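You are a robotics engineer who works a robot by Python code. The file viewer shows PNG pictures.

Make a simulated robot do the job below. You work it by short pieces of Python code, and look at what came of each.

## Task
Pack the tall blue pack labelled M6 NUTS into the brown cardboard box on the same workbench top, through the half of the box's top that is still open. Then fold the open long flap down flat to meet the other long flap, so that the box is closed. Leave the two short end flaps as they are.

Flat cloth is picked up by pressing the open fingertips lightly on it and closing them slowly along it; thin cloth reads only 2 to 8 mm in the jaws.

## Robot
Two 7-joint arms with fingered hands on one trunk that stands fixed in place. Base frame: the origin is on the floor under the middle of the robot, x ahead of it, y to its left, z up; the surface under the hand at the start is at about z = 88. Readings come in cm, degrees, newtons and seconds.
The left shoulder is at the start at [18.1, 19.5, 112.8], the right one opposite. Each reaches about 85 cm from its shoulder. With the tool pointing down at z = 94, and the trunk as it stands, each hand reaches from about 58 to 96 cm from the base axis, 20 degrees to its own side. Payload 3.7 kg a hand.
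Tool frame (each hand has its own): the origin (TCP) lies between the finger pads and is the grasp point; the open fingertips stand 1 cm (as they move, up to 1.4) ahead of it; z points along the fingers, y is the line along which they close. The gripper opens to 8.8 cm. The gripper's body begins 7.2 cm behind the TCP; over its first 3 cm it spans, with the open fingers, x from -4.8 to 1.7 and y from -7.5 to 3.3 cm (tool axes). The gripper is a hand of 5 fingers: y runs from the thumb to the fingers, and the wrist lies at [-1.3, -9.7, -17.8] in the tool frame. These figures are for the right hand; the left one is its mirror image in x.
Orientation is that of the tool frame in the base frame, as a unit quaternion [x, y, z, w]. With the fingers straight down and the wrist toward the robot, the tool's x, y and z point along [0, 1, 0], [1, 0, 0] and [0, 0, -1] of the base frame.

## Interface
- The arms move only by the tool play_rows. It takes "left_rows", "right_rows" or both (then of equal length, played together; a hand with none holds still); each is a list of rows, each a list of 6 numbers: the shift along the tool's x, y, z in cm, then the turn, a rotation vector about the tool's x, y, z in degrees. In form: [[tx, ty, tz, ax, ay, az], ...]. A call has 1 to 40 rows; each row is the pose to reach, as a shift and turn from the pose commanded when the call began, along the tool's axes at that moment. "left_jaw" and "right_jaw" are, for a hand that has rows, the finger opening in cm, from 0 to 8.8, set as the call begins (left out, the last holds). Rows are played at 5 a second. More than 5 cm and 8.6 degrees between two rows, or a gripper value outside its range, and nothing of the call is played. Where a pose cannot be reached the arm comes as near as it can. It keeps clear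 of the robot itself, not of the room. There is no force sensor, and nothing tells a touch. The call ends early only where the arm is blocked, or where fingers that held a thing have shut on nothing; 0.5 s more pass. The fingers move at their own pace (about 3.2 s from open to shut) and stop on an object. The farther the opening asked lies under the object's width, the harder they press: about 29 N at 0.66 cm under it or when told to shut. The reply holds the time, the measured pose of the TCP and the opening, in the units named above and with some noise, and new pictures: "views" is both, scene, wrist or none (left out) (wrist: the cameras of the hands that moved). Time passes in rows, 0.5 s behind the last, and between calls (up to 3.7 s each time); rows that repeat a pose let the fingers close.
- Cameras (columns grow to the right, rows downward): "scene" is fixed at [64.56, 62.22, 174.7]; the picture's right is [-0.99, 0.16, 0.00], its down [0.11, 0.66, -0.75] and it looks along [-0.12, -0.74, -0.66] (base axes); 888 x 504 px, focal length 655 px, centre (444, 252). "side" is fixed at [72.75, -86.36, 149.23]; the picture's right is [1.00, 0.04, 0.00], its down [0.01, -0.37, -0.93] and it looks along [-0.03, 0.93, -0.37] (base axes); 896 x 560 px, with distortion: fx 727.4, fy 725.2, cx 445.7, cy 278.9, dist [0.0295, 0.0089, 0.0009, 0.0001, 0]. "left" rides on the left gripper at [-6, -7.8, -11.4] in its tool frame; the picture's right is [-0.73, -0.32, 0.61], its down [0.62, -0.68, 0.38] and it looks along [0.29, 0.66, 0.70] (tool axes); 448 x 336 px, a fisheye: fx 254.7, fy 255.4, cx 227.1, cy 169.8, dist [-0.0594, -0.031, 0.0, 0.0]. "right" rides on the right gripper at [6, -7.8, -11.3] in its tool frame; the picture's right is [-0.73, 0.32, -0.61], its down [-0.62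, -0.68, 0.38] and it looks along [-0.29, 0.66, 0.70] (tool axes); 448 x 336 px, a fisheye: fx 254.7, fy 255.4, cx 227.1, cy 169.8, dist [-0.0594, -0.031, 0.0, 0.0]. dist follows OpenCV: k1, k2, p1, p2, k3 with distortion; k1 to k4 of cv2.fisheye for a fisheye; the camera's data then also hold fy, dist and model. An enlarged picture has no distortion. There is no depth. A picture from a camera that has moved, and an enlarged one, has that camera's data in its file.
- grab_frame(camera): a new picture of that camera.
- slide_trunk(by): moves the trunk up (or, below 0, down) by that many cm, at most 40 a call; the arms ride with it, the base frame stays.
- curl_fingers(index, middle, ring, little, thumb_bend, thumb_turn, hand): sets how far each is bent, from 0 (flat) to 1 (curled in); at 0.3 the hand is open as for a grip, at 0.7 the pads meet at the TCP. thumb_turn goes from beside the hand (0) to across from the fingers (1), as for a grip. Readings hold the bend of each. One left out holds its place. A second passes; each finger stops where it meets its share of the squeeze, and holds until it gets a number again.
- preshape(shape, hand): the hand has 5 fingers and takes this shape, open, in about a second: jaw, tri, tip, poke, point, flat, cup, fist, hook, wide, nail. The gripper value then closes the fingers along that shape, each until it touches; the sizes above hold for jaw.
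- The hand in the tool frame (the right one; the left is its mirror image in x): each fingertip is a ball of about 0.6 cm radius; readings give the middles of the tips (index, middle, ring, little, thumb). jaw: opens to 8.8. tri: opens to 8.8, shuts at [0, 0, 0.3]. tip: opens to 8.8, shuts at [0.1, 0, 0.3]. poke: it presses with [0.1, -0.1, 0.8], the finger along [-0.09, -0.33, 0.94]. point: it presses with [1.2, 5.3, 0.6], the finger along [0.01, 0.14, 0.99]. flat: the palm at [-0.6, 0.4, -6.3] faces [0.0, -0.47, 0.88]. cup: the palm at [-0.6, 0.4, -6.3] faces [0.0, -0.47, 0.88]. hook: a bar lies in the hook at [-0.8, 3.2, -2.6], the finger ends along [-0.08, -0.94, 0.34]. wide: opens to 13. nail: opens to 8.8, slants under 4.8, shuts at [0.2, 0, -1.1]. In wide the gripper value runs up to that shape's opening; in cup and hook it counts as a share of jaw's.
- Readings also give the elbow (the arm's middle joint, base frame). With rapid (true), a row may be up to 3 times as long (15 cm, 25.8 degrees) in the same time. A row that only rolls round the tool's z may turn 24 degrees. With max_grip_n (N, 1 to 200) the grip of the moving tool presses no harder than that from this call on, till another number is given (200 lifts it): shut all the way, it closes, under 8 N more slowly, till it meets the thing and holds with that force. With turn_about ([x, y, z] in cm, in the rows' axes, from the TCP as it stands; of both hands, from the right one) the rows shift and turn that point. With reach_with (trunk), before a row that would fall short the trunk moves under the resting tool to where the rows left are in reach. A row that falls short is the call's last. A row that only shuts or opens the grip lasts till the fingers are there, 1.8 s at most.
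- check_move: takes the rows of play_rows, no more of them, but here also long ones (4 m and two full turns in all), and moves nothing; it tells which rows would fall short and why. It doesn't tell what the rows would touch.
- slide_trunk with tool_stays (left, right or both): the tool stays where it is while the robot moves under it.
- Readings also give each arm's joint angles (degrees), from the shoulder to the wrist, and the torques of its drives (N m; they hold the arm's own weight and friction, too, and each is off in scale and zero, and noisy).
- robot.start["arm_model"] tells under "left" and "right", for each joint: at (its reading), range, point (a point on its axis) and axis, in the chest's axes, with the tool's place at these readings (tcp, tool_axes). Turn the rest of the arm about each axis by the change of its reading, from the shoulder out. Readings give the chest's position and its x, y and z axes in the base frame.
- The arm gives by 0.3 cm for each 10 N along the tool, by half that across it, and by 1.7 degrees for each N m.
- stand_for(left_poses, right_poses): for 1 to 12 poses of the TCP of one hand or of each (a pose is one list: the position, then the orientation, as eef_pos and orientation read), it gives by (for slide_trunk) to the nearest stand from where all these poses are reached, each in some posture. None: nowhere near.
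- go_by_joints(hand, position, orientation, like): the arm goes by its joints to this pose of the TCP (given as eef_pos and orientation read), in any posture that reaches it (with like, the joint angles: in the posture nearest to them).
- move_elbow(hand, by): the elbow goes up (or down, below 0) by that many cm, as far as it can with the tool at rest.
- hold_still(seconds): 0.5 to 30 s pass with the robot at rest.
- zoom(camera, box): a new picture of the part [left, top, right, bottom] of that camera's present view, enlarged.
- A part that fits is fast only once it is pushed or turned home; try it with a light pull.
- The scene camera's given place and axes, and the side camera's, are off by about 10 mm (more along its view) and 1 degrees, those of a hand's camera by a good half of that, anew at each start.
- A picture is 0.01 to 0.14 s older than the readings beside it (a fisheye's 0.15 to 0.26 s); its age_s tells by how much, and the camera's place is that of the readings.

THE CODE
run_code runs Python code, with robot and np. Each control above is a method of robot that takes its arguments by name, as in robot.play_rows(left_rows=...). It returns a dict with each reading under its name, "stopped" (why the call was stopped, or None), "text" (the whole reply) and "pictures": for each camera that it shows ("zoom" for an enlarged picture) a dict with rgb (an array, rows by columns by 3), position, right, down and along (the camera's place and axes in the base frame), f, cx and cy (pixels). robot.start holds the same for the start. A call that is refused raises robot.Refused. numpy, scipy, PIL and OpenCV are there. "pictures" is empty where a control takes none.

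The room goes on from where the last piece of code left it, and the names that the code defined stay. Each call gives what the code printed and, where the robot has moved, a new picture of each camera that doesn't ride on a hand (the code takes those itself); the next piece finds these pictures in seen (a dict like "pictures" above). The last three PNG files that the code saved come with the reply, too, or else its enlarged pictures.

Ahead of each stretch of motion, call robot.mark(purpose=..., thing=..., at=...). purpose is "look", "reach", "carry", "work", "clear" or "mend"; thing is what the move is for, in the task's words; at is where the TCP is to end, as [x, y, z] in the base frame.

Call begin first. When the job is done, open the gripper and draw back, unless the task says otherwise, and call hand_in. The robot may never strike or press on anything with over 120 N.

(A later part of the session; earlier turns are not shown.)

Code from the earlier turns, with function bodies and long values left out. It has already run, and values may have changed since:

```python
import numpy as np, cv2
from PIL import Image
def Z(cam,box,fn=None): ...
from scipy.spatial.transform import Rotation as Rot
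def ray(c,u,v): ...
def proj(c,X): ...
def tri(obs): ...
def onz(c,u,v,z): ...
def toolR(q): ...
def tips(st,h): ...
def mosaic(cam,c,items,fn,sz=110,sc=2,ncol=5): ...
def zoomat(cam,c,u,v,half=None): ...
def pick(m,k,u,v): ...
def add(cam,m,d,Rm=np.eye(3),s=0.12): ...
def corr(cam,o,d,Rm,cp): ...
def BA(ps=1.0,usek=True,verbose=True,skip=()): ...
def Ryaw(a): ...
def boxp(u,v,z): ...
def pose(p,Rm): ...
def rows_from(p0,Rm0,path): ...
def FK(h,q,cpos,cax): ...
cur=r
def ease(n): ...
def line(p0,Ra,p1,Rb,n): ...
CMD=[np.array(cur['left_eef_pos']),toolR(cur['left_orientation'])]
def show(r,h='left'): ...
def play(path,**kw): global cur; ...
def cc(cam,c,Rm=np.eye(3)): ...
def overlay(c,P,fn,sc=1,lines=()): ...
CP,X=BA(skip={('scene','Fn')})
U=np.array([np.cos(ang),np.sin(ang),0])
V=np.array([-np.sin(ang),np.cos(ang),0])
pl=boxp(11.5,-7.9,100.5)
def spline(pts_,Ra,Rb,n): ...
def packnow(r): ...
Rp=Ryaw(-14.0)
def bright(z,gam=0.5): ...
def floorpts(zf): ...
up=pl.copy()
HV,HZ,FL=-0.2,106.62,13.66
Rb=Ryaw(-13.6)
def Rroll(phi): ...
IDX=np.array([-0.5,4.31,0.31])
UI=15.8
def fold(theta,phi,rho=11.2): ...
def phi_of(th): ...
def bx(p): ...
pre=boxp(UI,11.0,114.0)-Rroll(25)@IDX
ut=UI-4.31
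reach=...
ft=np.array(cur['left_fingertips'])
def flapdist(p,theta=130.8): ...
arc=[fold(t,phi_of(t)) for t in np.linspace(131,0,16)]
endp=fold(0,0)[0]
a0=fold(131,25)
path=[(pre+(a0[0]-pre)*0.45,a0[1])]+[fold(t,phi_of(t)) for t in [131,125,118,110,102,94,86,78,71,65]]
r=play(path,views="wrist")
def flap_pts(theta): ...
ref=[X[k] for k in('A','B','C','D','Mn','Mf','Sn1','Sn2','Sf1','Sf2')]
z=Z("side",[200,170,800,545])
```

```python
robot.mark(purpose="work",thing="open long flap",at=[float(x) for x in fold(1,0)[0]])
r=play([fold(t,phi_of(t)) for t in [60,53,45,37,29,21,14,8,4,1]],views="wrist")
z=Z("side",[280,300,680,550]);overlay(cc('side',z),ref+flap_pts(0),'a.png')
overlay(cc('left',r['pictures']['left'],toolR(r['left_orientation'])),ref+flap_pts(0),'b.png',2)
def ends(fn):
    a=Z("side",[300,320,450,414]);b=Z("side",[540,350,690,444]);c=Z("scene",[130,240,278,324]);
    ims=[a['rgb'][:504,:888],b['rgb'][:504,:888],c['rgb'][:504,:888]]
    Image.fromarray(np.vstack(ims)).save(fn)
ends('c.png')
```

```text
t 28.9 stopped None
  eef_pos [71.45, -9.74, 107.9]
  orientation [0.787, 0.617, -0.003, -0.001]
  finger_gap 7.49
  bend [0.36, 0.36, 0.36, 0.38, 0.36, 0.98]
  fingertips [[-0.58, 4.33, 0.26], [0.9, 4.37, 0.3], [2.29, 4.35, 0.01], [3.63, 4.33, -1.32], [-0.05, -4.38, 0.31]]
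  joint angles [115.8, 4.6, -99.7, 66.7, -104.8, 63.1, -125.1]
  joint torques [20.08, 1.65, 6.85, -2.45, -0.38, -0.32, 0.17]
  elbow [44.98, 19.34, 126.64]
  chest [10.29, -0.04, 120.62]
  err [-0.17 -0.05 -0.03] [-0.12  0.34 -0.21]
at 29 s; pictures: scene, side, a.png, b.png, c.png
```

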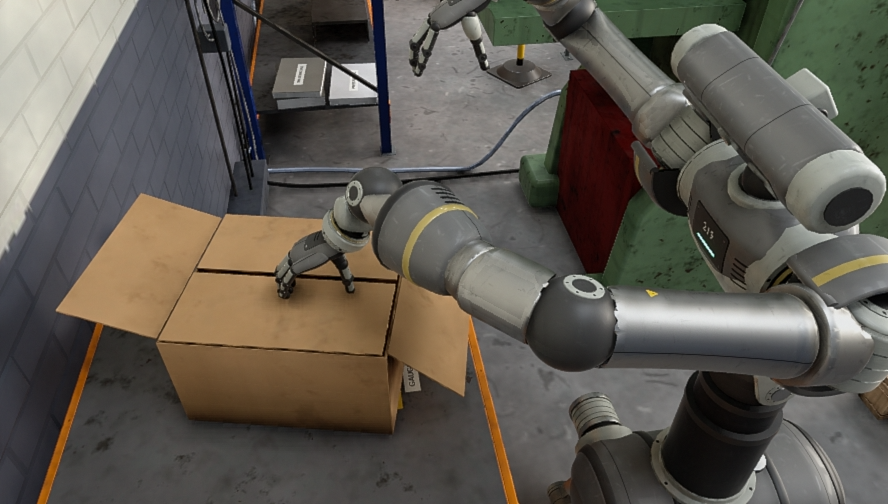

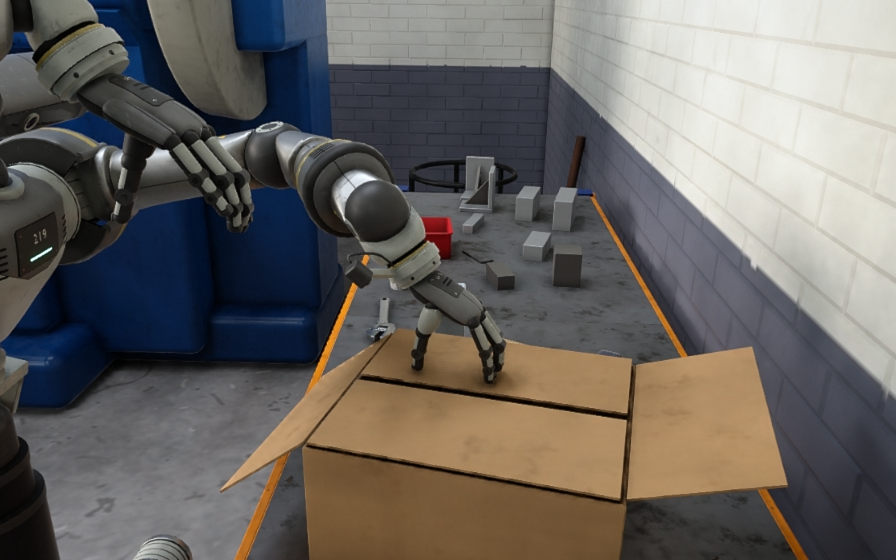

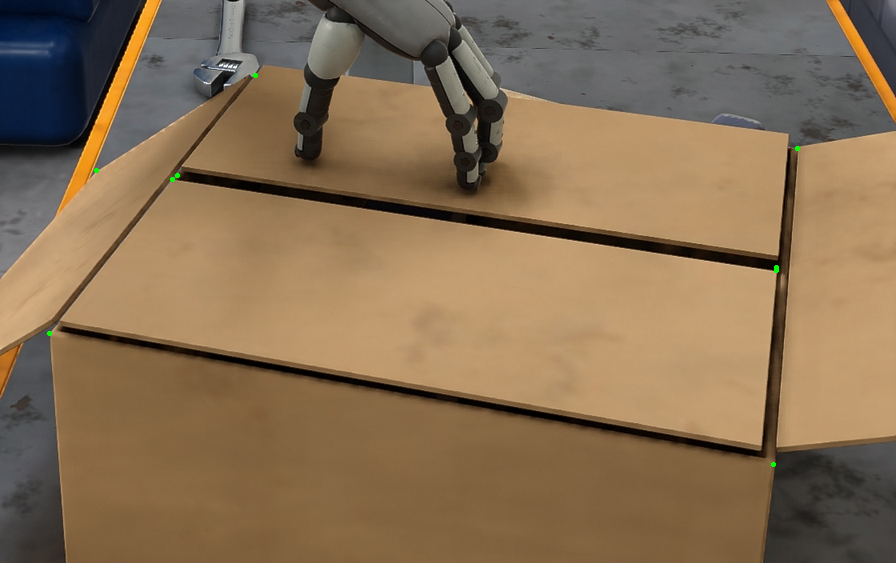

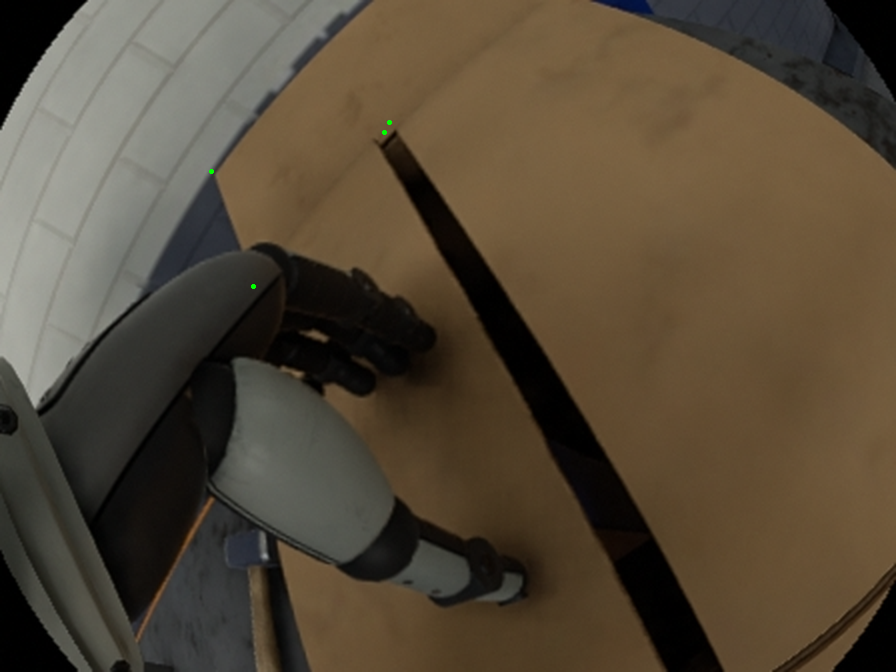

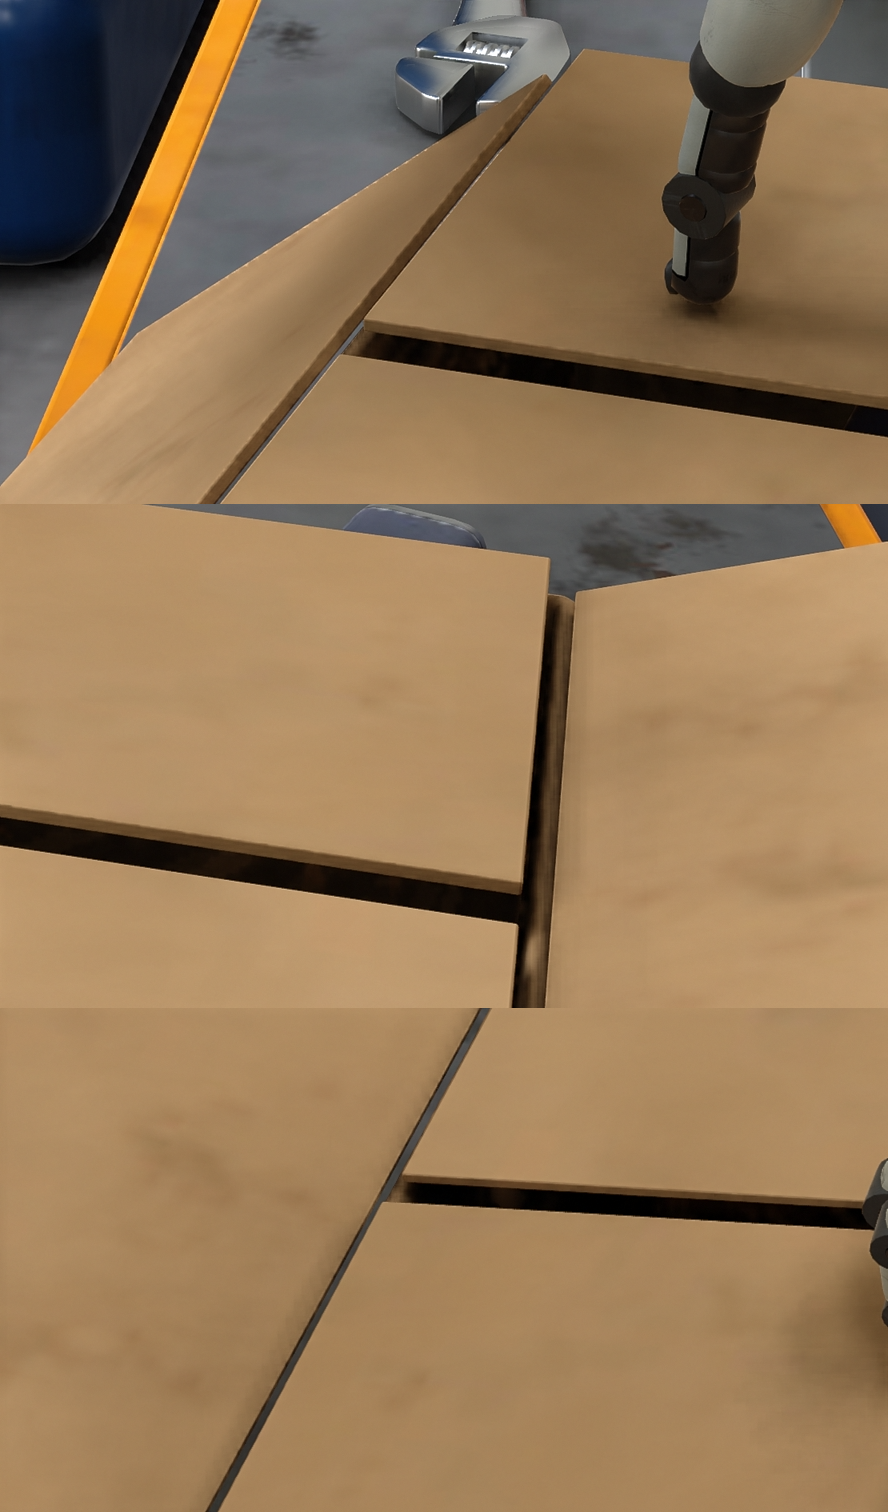

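```python
zb=cc('side',Z("side",[540,350,690,444]));zc=cc('scene',Z("scene",[130,240,278,324]))
for nm,a,b in [('folded',(523,882-504),(384,1202-1008)),('other',(517,924-504),(404,1175-1008))]:
    p,e=tri([(zb,*a),(zc,*b)]);print(nm,bx(p),e)
for zz in (106.6,106.8,107.0): print(bx(onz(zb,549,557-504,zz)))
```

```text
folded [ 31.47 -13.39 106.99] [0.01, 0.01]
other [ 31.44 -14.59 106.83] [0.01, 0.01]
[ 31.43   0.48 106.6 ]
[ 31.42   0.09 106.8 ]
[ 31.42  -0.31 107.  ]
at 29 s; pictures: 169_zoom.png, 170_zoom.png
```

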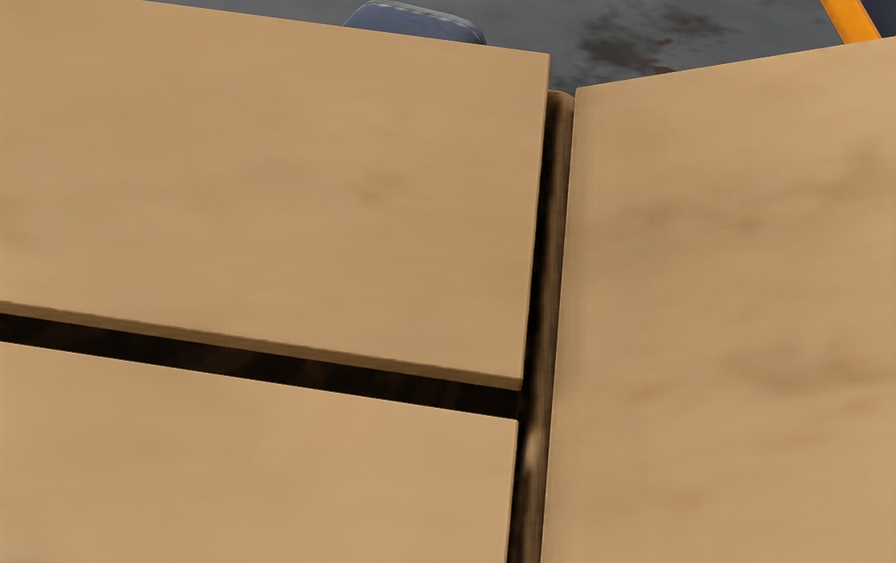

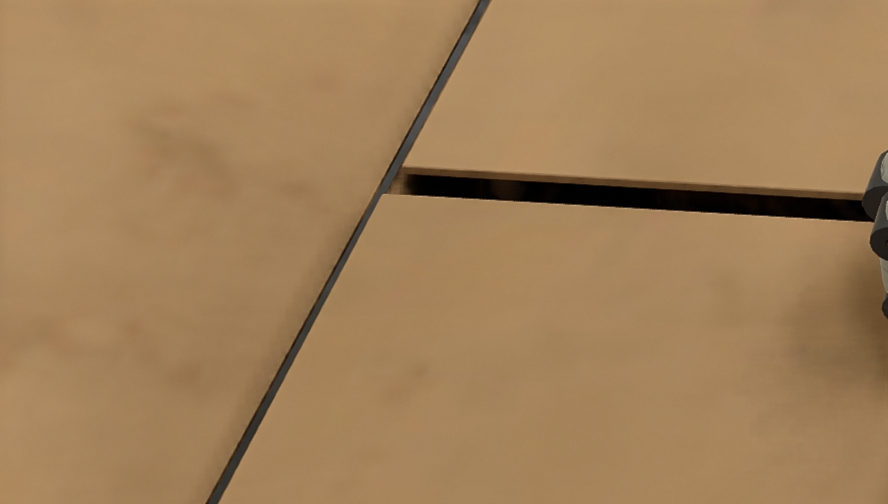

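```python
pf,Rf=fold(0,0)
robot.mark(purpose="work",thing="open long flap",at=[float(x) for x in pf])
r=play([(pf,Rf)])
upp=pf+np.array([-1.5,0.8,7])
robot.mark(purpose="clear",thing="open long flap",at=[float(x) for x in upp])
r=play(spline([pf,pf+[0,0,2.5],upp],Rf,Rf,5))
ends('c.png')
```

```text
t 29.3 stopped None
  eef_pos [71.42, -9.79, 107.81]
  orientation [0.787, 0.617, -0.003, 0.0]
  finger_gap 7.47
  bend [0.36, 0.36, 0.36, 0.38, 0.36, 0.98]
  fingertips [[-0.58, 4.33, 0.26], [0.9, 4.37, 0.3], [2.29, 4.35, 0.01], [3.63, 4.33, -1.32], [-0.05, -4.38, 0.31]]
  joint angles [115.7, 4.6, -99.7, 66.8, -105.0, 63.0, -125.0]
  joint torques [18.85, 1.4, 6.27, -2.18, -0.23, -0.29, 0.17]
  elbow [44.98, 19.34, 126.64]
  chest [10.27, -0.04, 120.63]
  err [-0.19 -0.09  0.08] [-0.21  0.27 -0.21]
t 30.7 stopped None
  eef_pos [70.12, -9.04, 114.73]
  orientation [0.787, 0.617, -0.003, -0.001]
  finger_gap 7.47
  bend [0.36, 0.36, 0.36, 0.38, 0.36, 0.98]
  fingertips [[-0.58, 4.33, 0.26], [0.9, 4.37, 0.3], [2.29, 4.35, 0.01], [3.63, 4.33, -1.32], [-0.05, -4.38, 0.31]]
  joint angles [121.6, 6.3, -96.0, 68.4, -100.4, 68.7, -127.4]
  joint torques [20.06, 1.76, 7.18, -3.2, -0.23, -0.21, 0.1]
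  elbow [44.12, 20.09, 129.88]
  chest [10.28, -0.05, 120.62]
  err [ 0.01 -0.14  0.  ] [-0.12  0.34 -0.21]
at 31 s; pictures: scene, side, c.png
```

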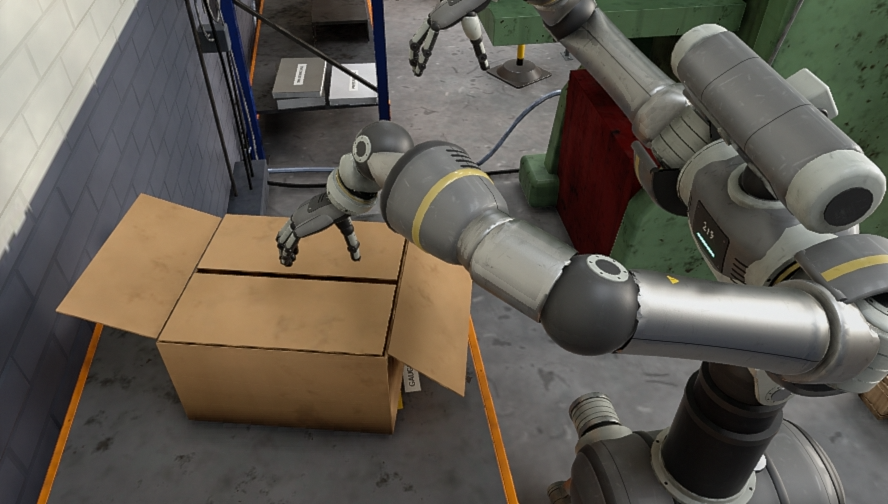

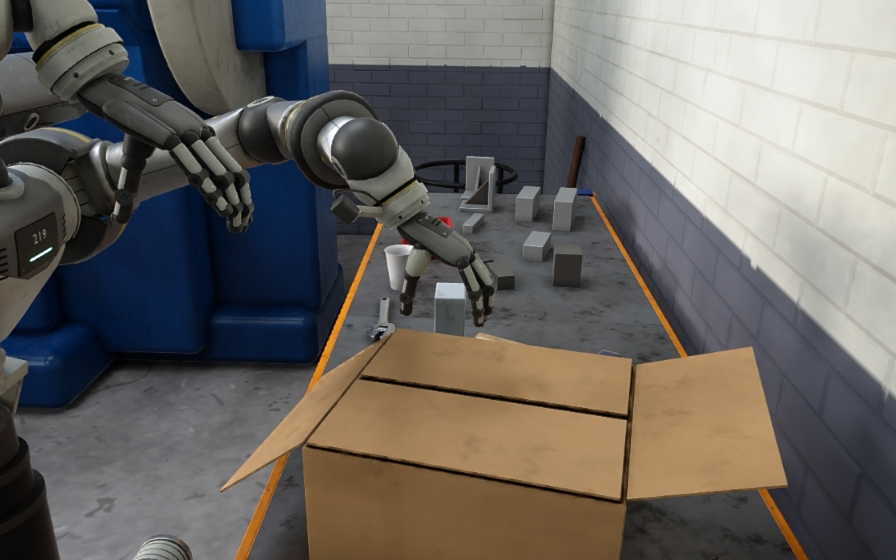

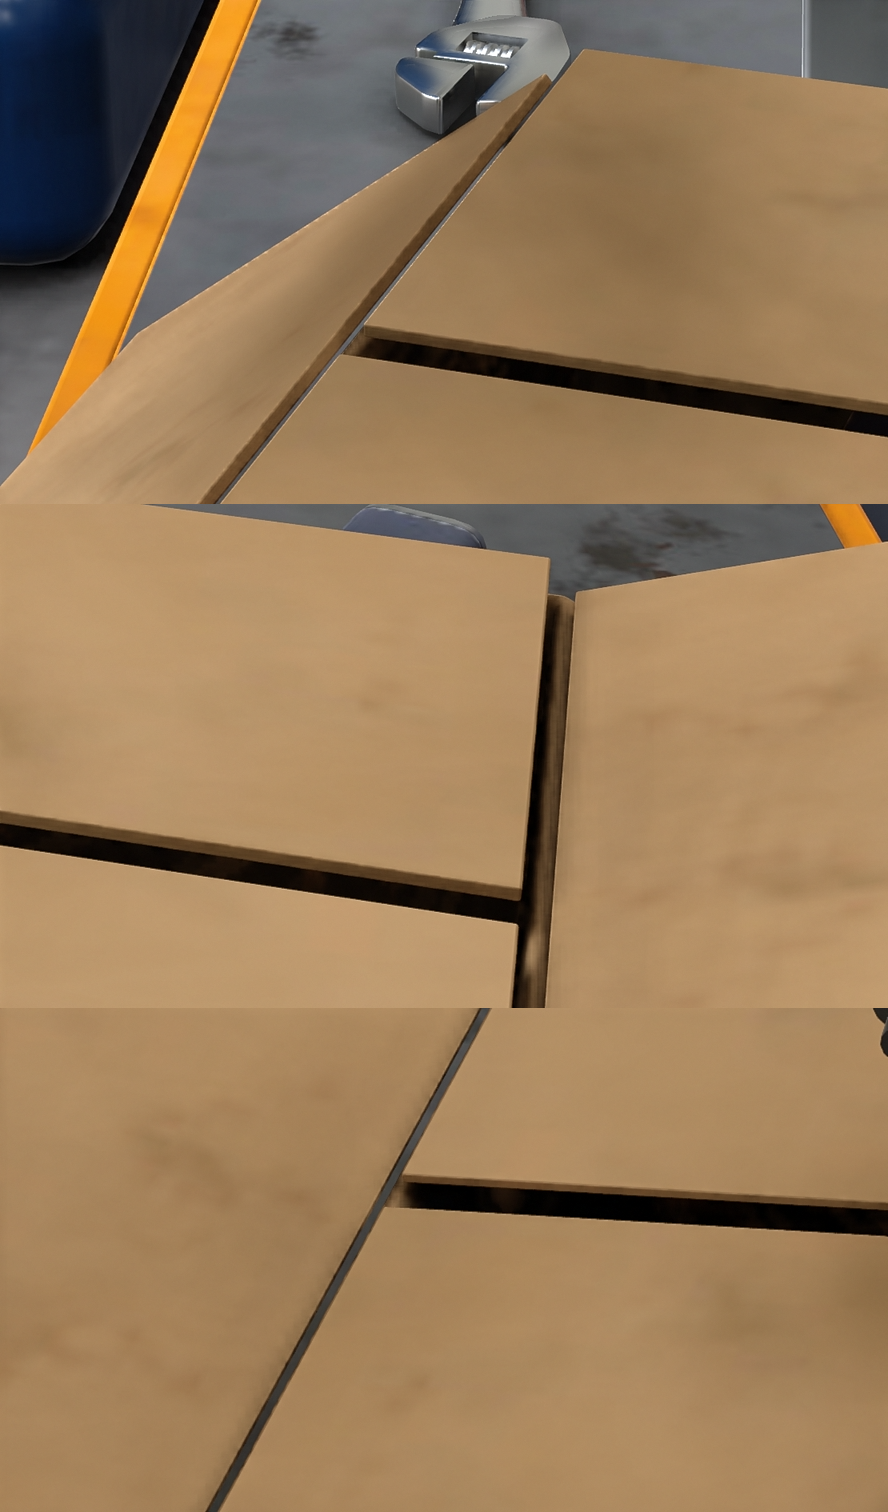

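```python
home=np.array([56,8,126.])
robot.mark(purpose="clear",thing="brown cardboard box",at=[float(x) for x in home])
r=play(spline([CMD[0],[66,-4.5,121],home],CMD[1],Ryaw(-10),9),left_jaw=8.8,views="wrist")
zb=cc('side',Z("side",[540,350,690,444]));zc=cc('scene',Z("scene",[130,240,278,324]))
for nm,a,b in [('folded',(522,888-504),(386,1207-1008)),('other',(517,924-504),(404,1175-1008))]:
    p,e=tri([(zb,*a),(zc,*b)]);print(nm,bx(p),e)
z=Z("side",[200,170,800,545]);overlay(cc('side',z),ref,'a.png')
Image.fromarray(r['pictures']['left']['rgb']).resize((896,672),Image.LANCZOS).save('b.png')
ends('c.png')
```

```text
t 33.0 stopped None
  eef_pos [55.84, 8.23, 125.99]
  orientation [0.767, 0.642, -0.001, -0.002]
  finger_gap 8.79
  bend [0.3, 0.3, 0.3, 0.3, 0.3, 0.98]
  fingertips [[-0.5, 4.87, 0.18], [0.85, 5.1, 0.35], [2.35, 4.98, 0.05], [3.58, 4.75, -1.63], [0.01, -4.96, -0.04]]
  joint angles [137.4, 39.8, -89.2, 107.8, -90.0, 84.1, -120.5]
  joint torques [14.74, -2.54, 7.0, -4.28, -0.3, -0.13, 0.1]
  elbow [34.91, 38.57, 135.32]
  chest [10.26, -0.05, 120.66]
  err [-0.16  0.23 -0.01] [ 0.1   0.24 -0.14]
folded [ 31.46 -13.37 106.84] [0.02, 0.02]
other [ 31.44 -14.59 106.83] [0.01, 0.01]
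at 33 s; pictures: scene, side, a.png, b.png, c.png
```

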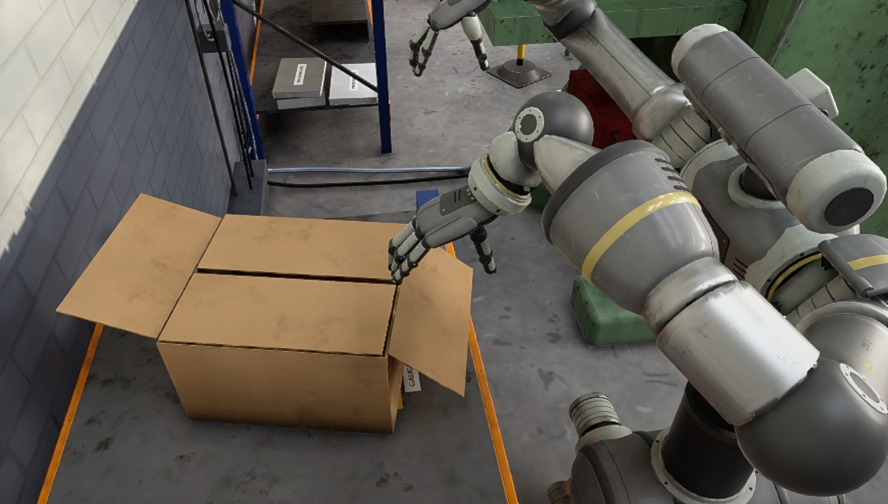

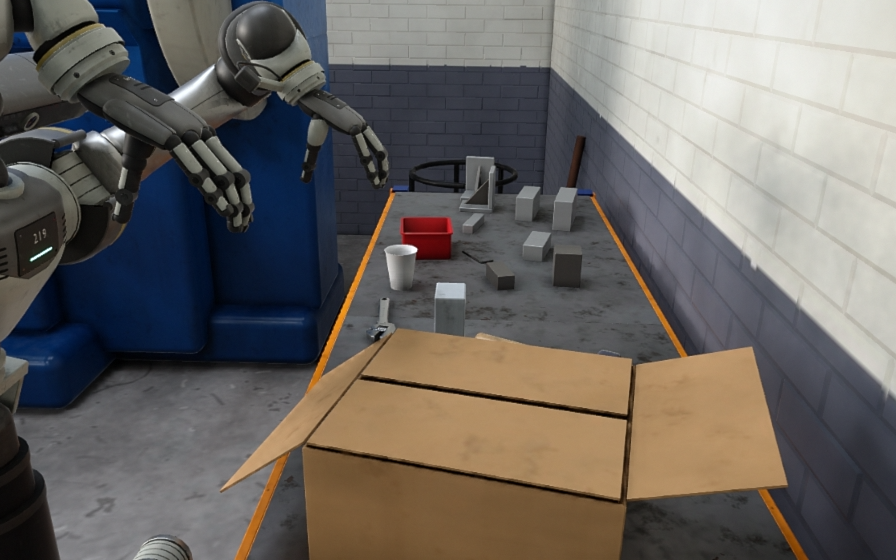

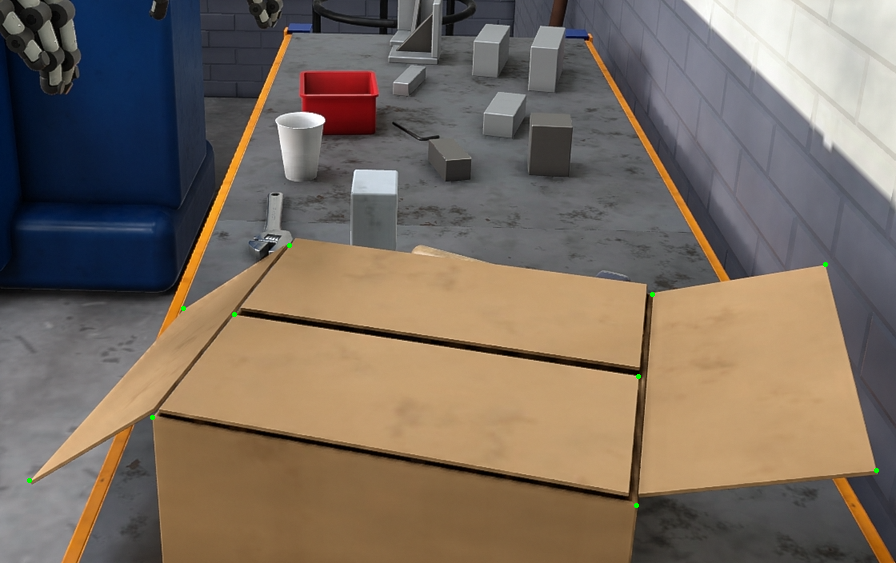

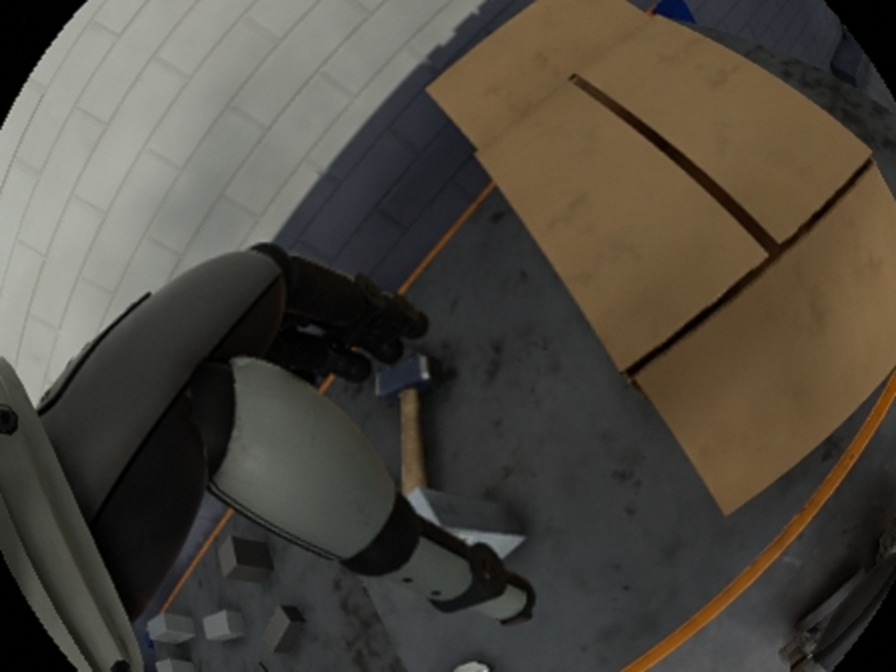

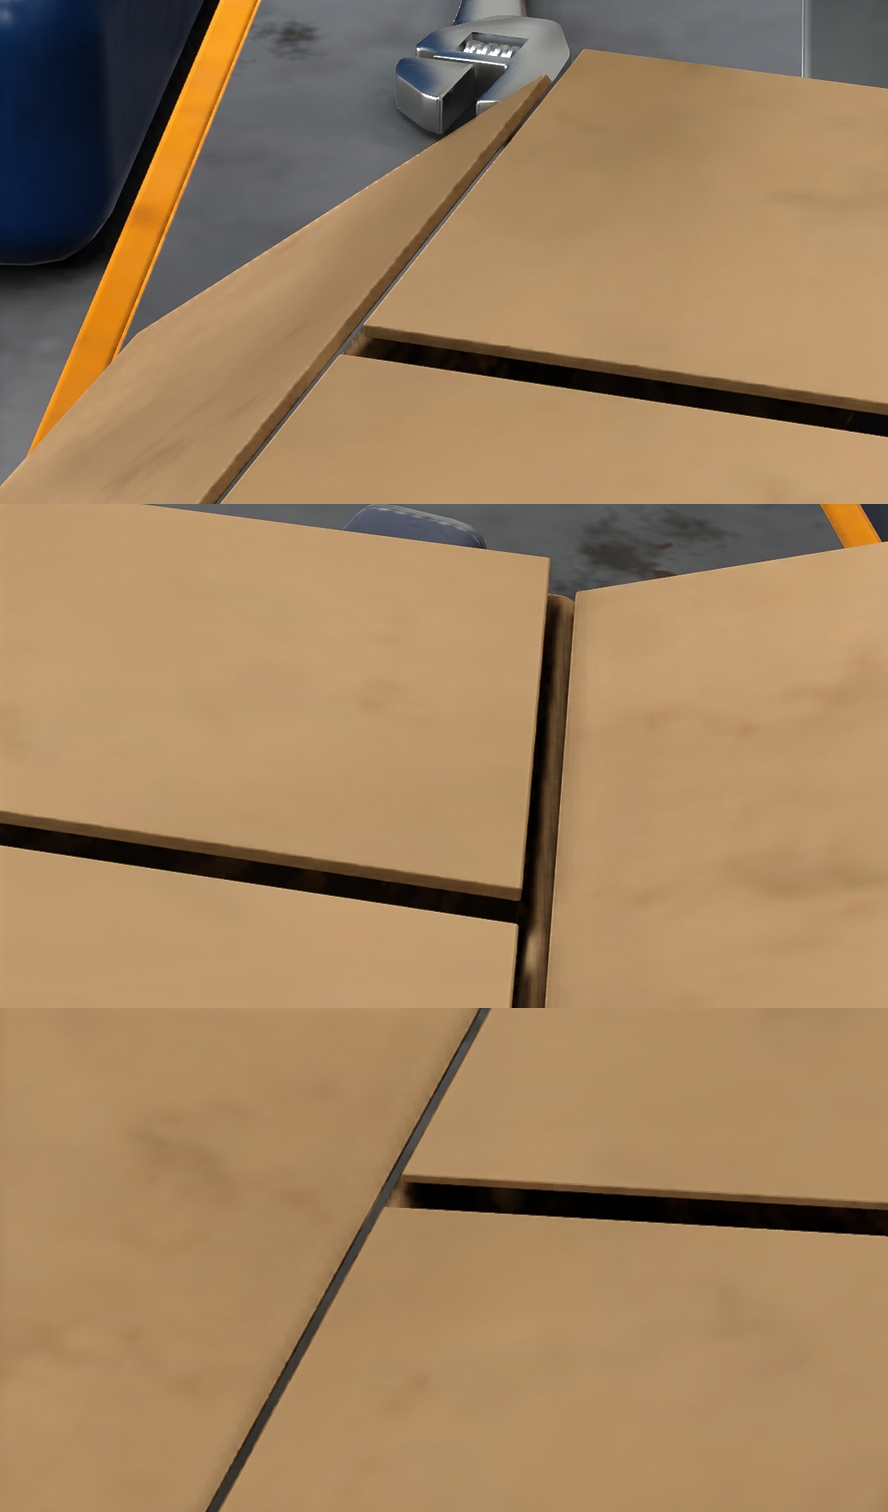

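Request:
hand_in()

```text
Handed in.
```

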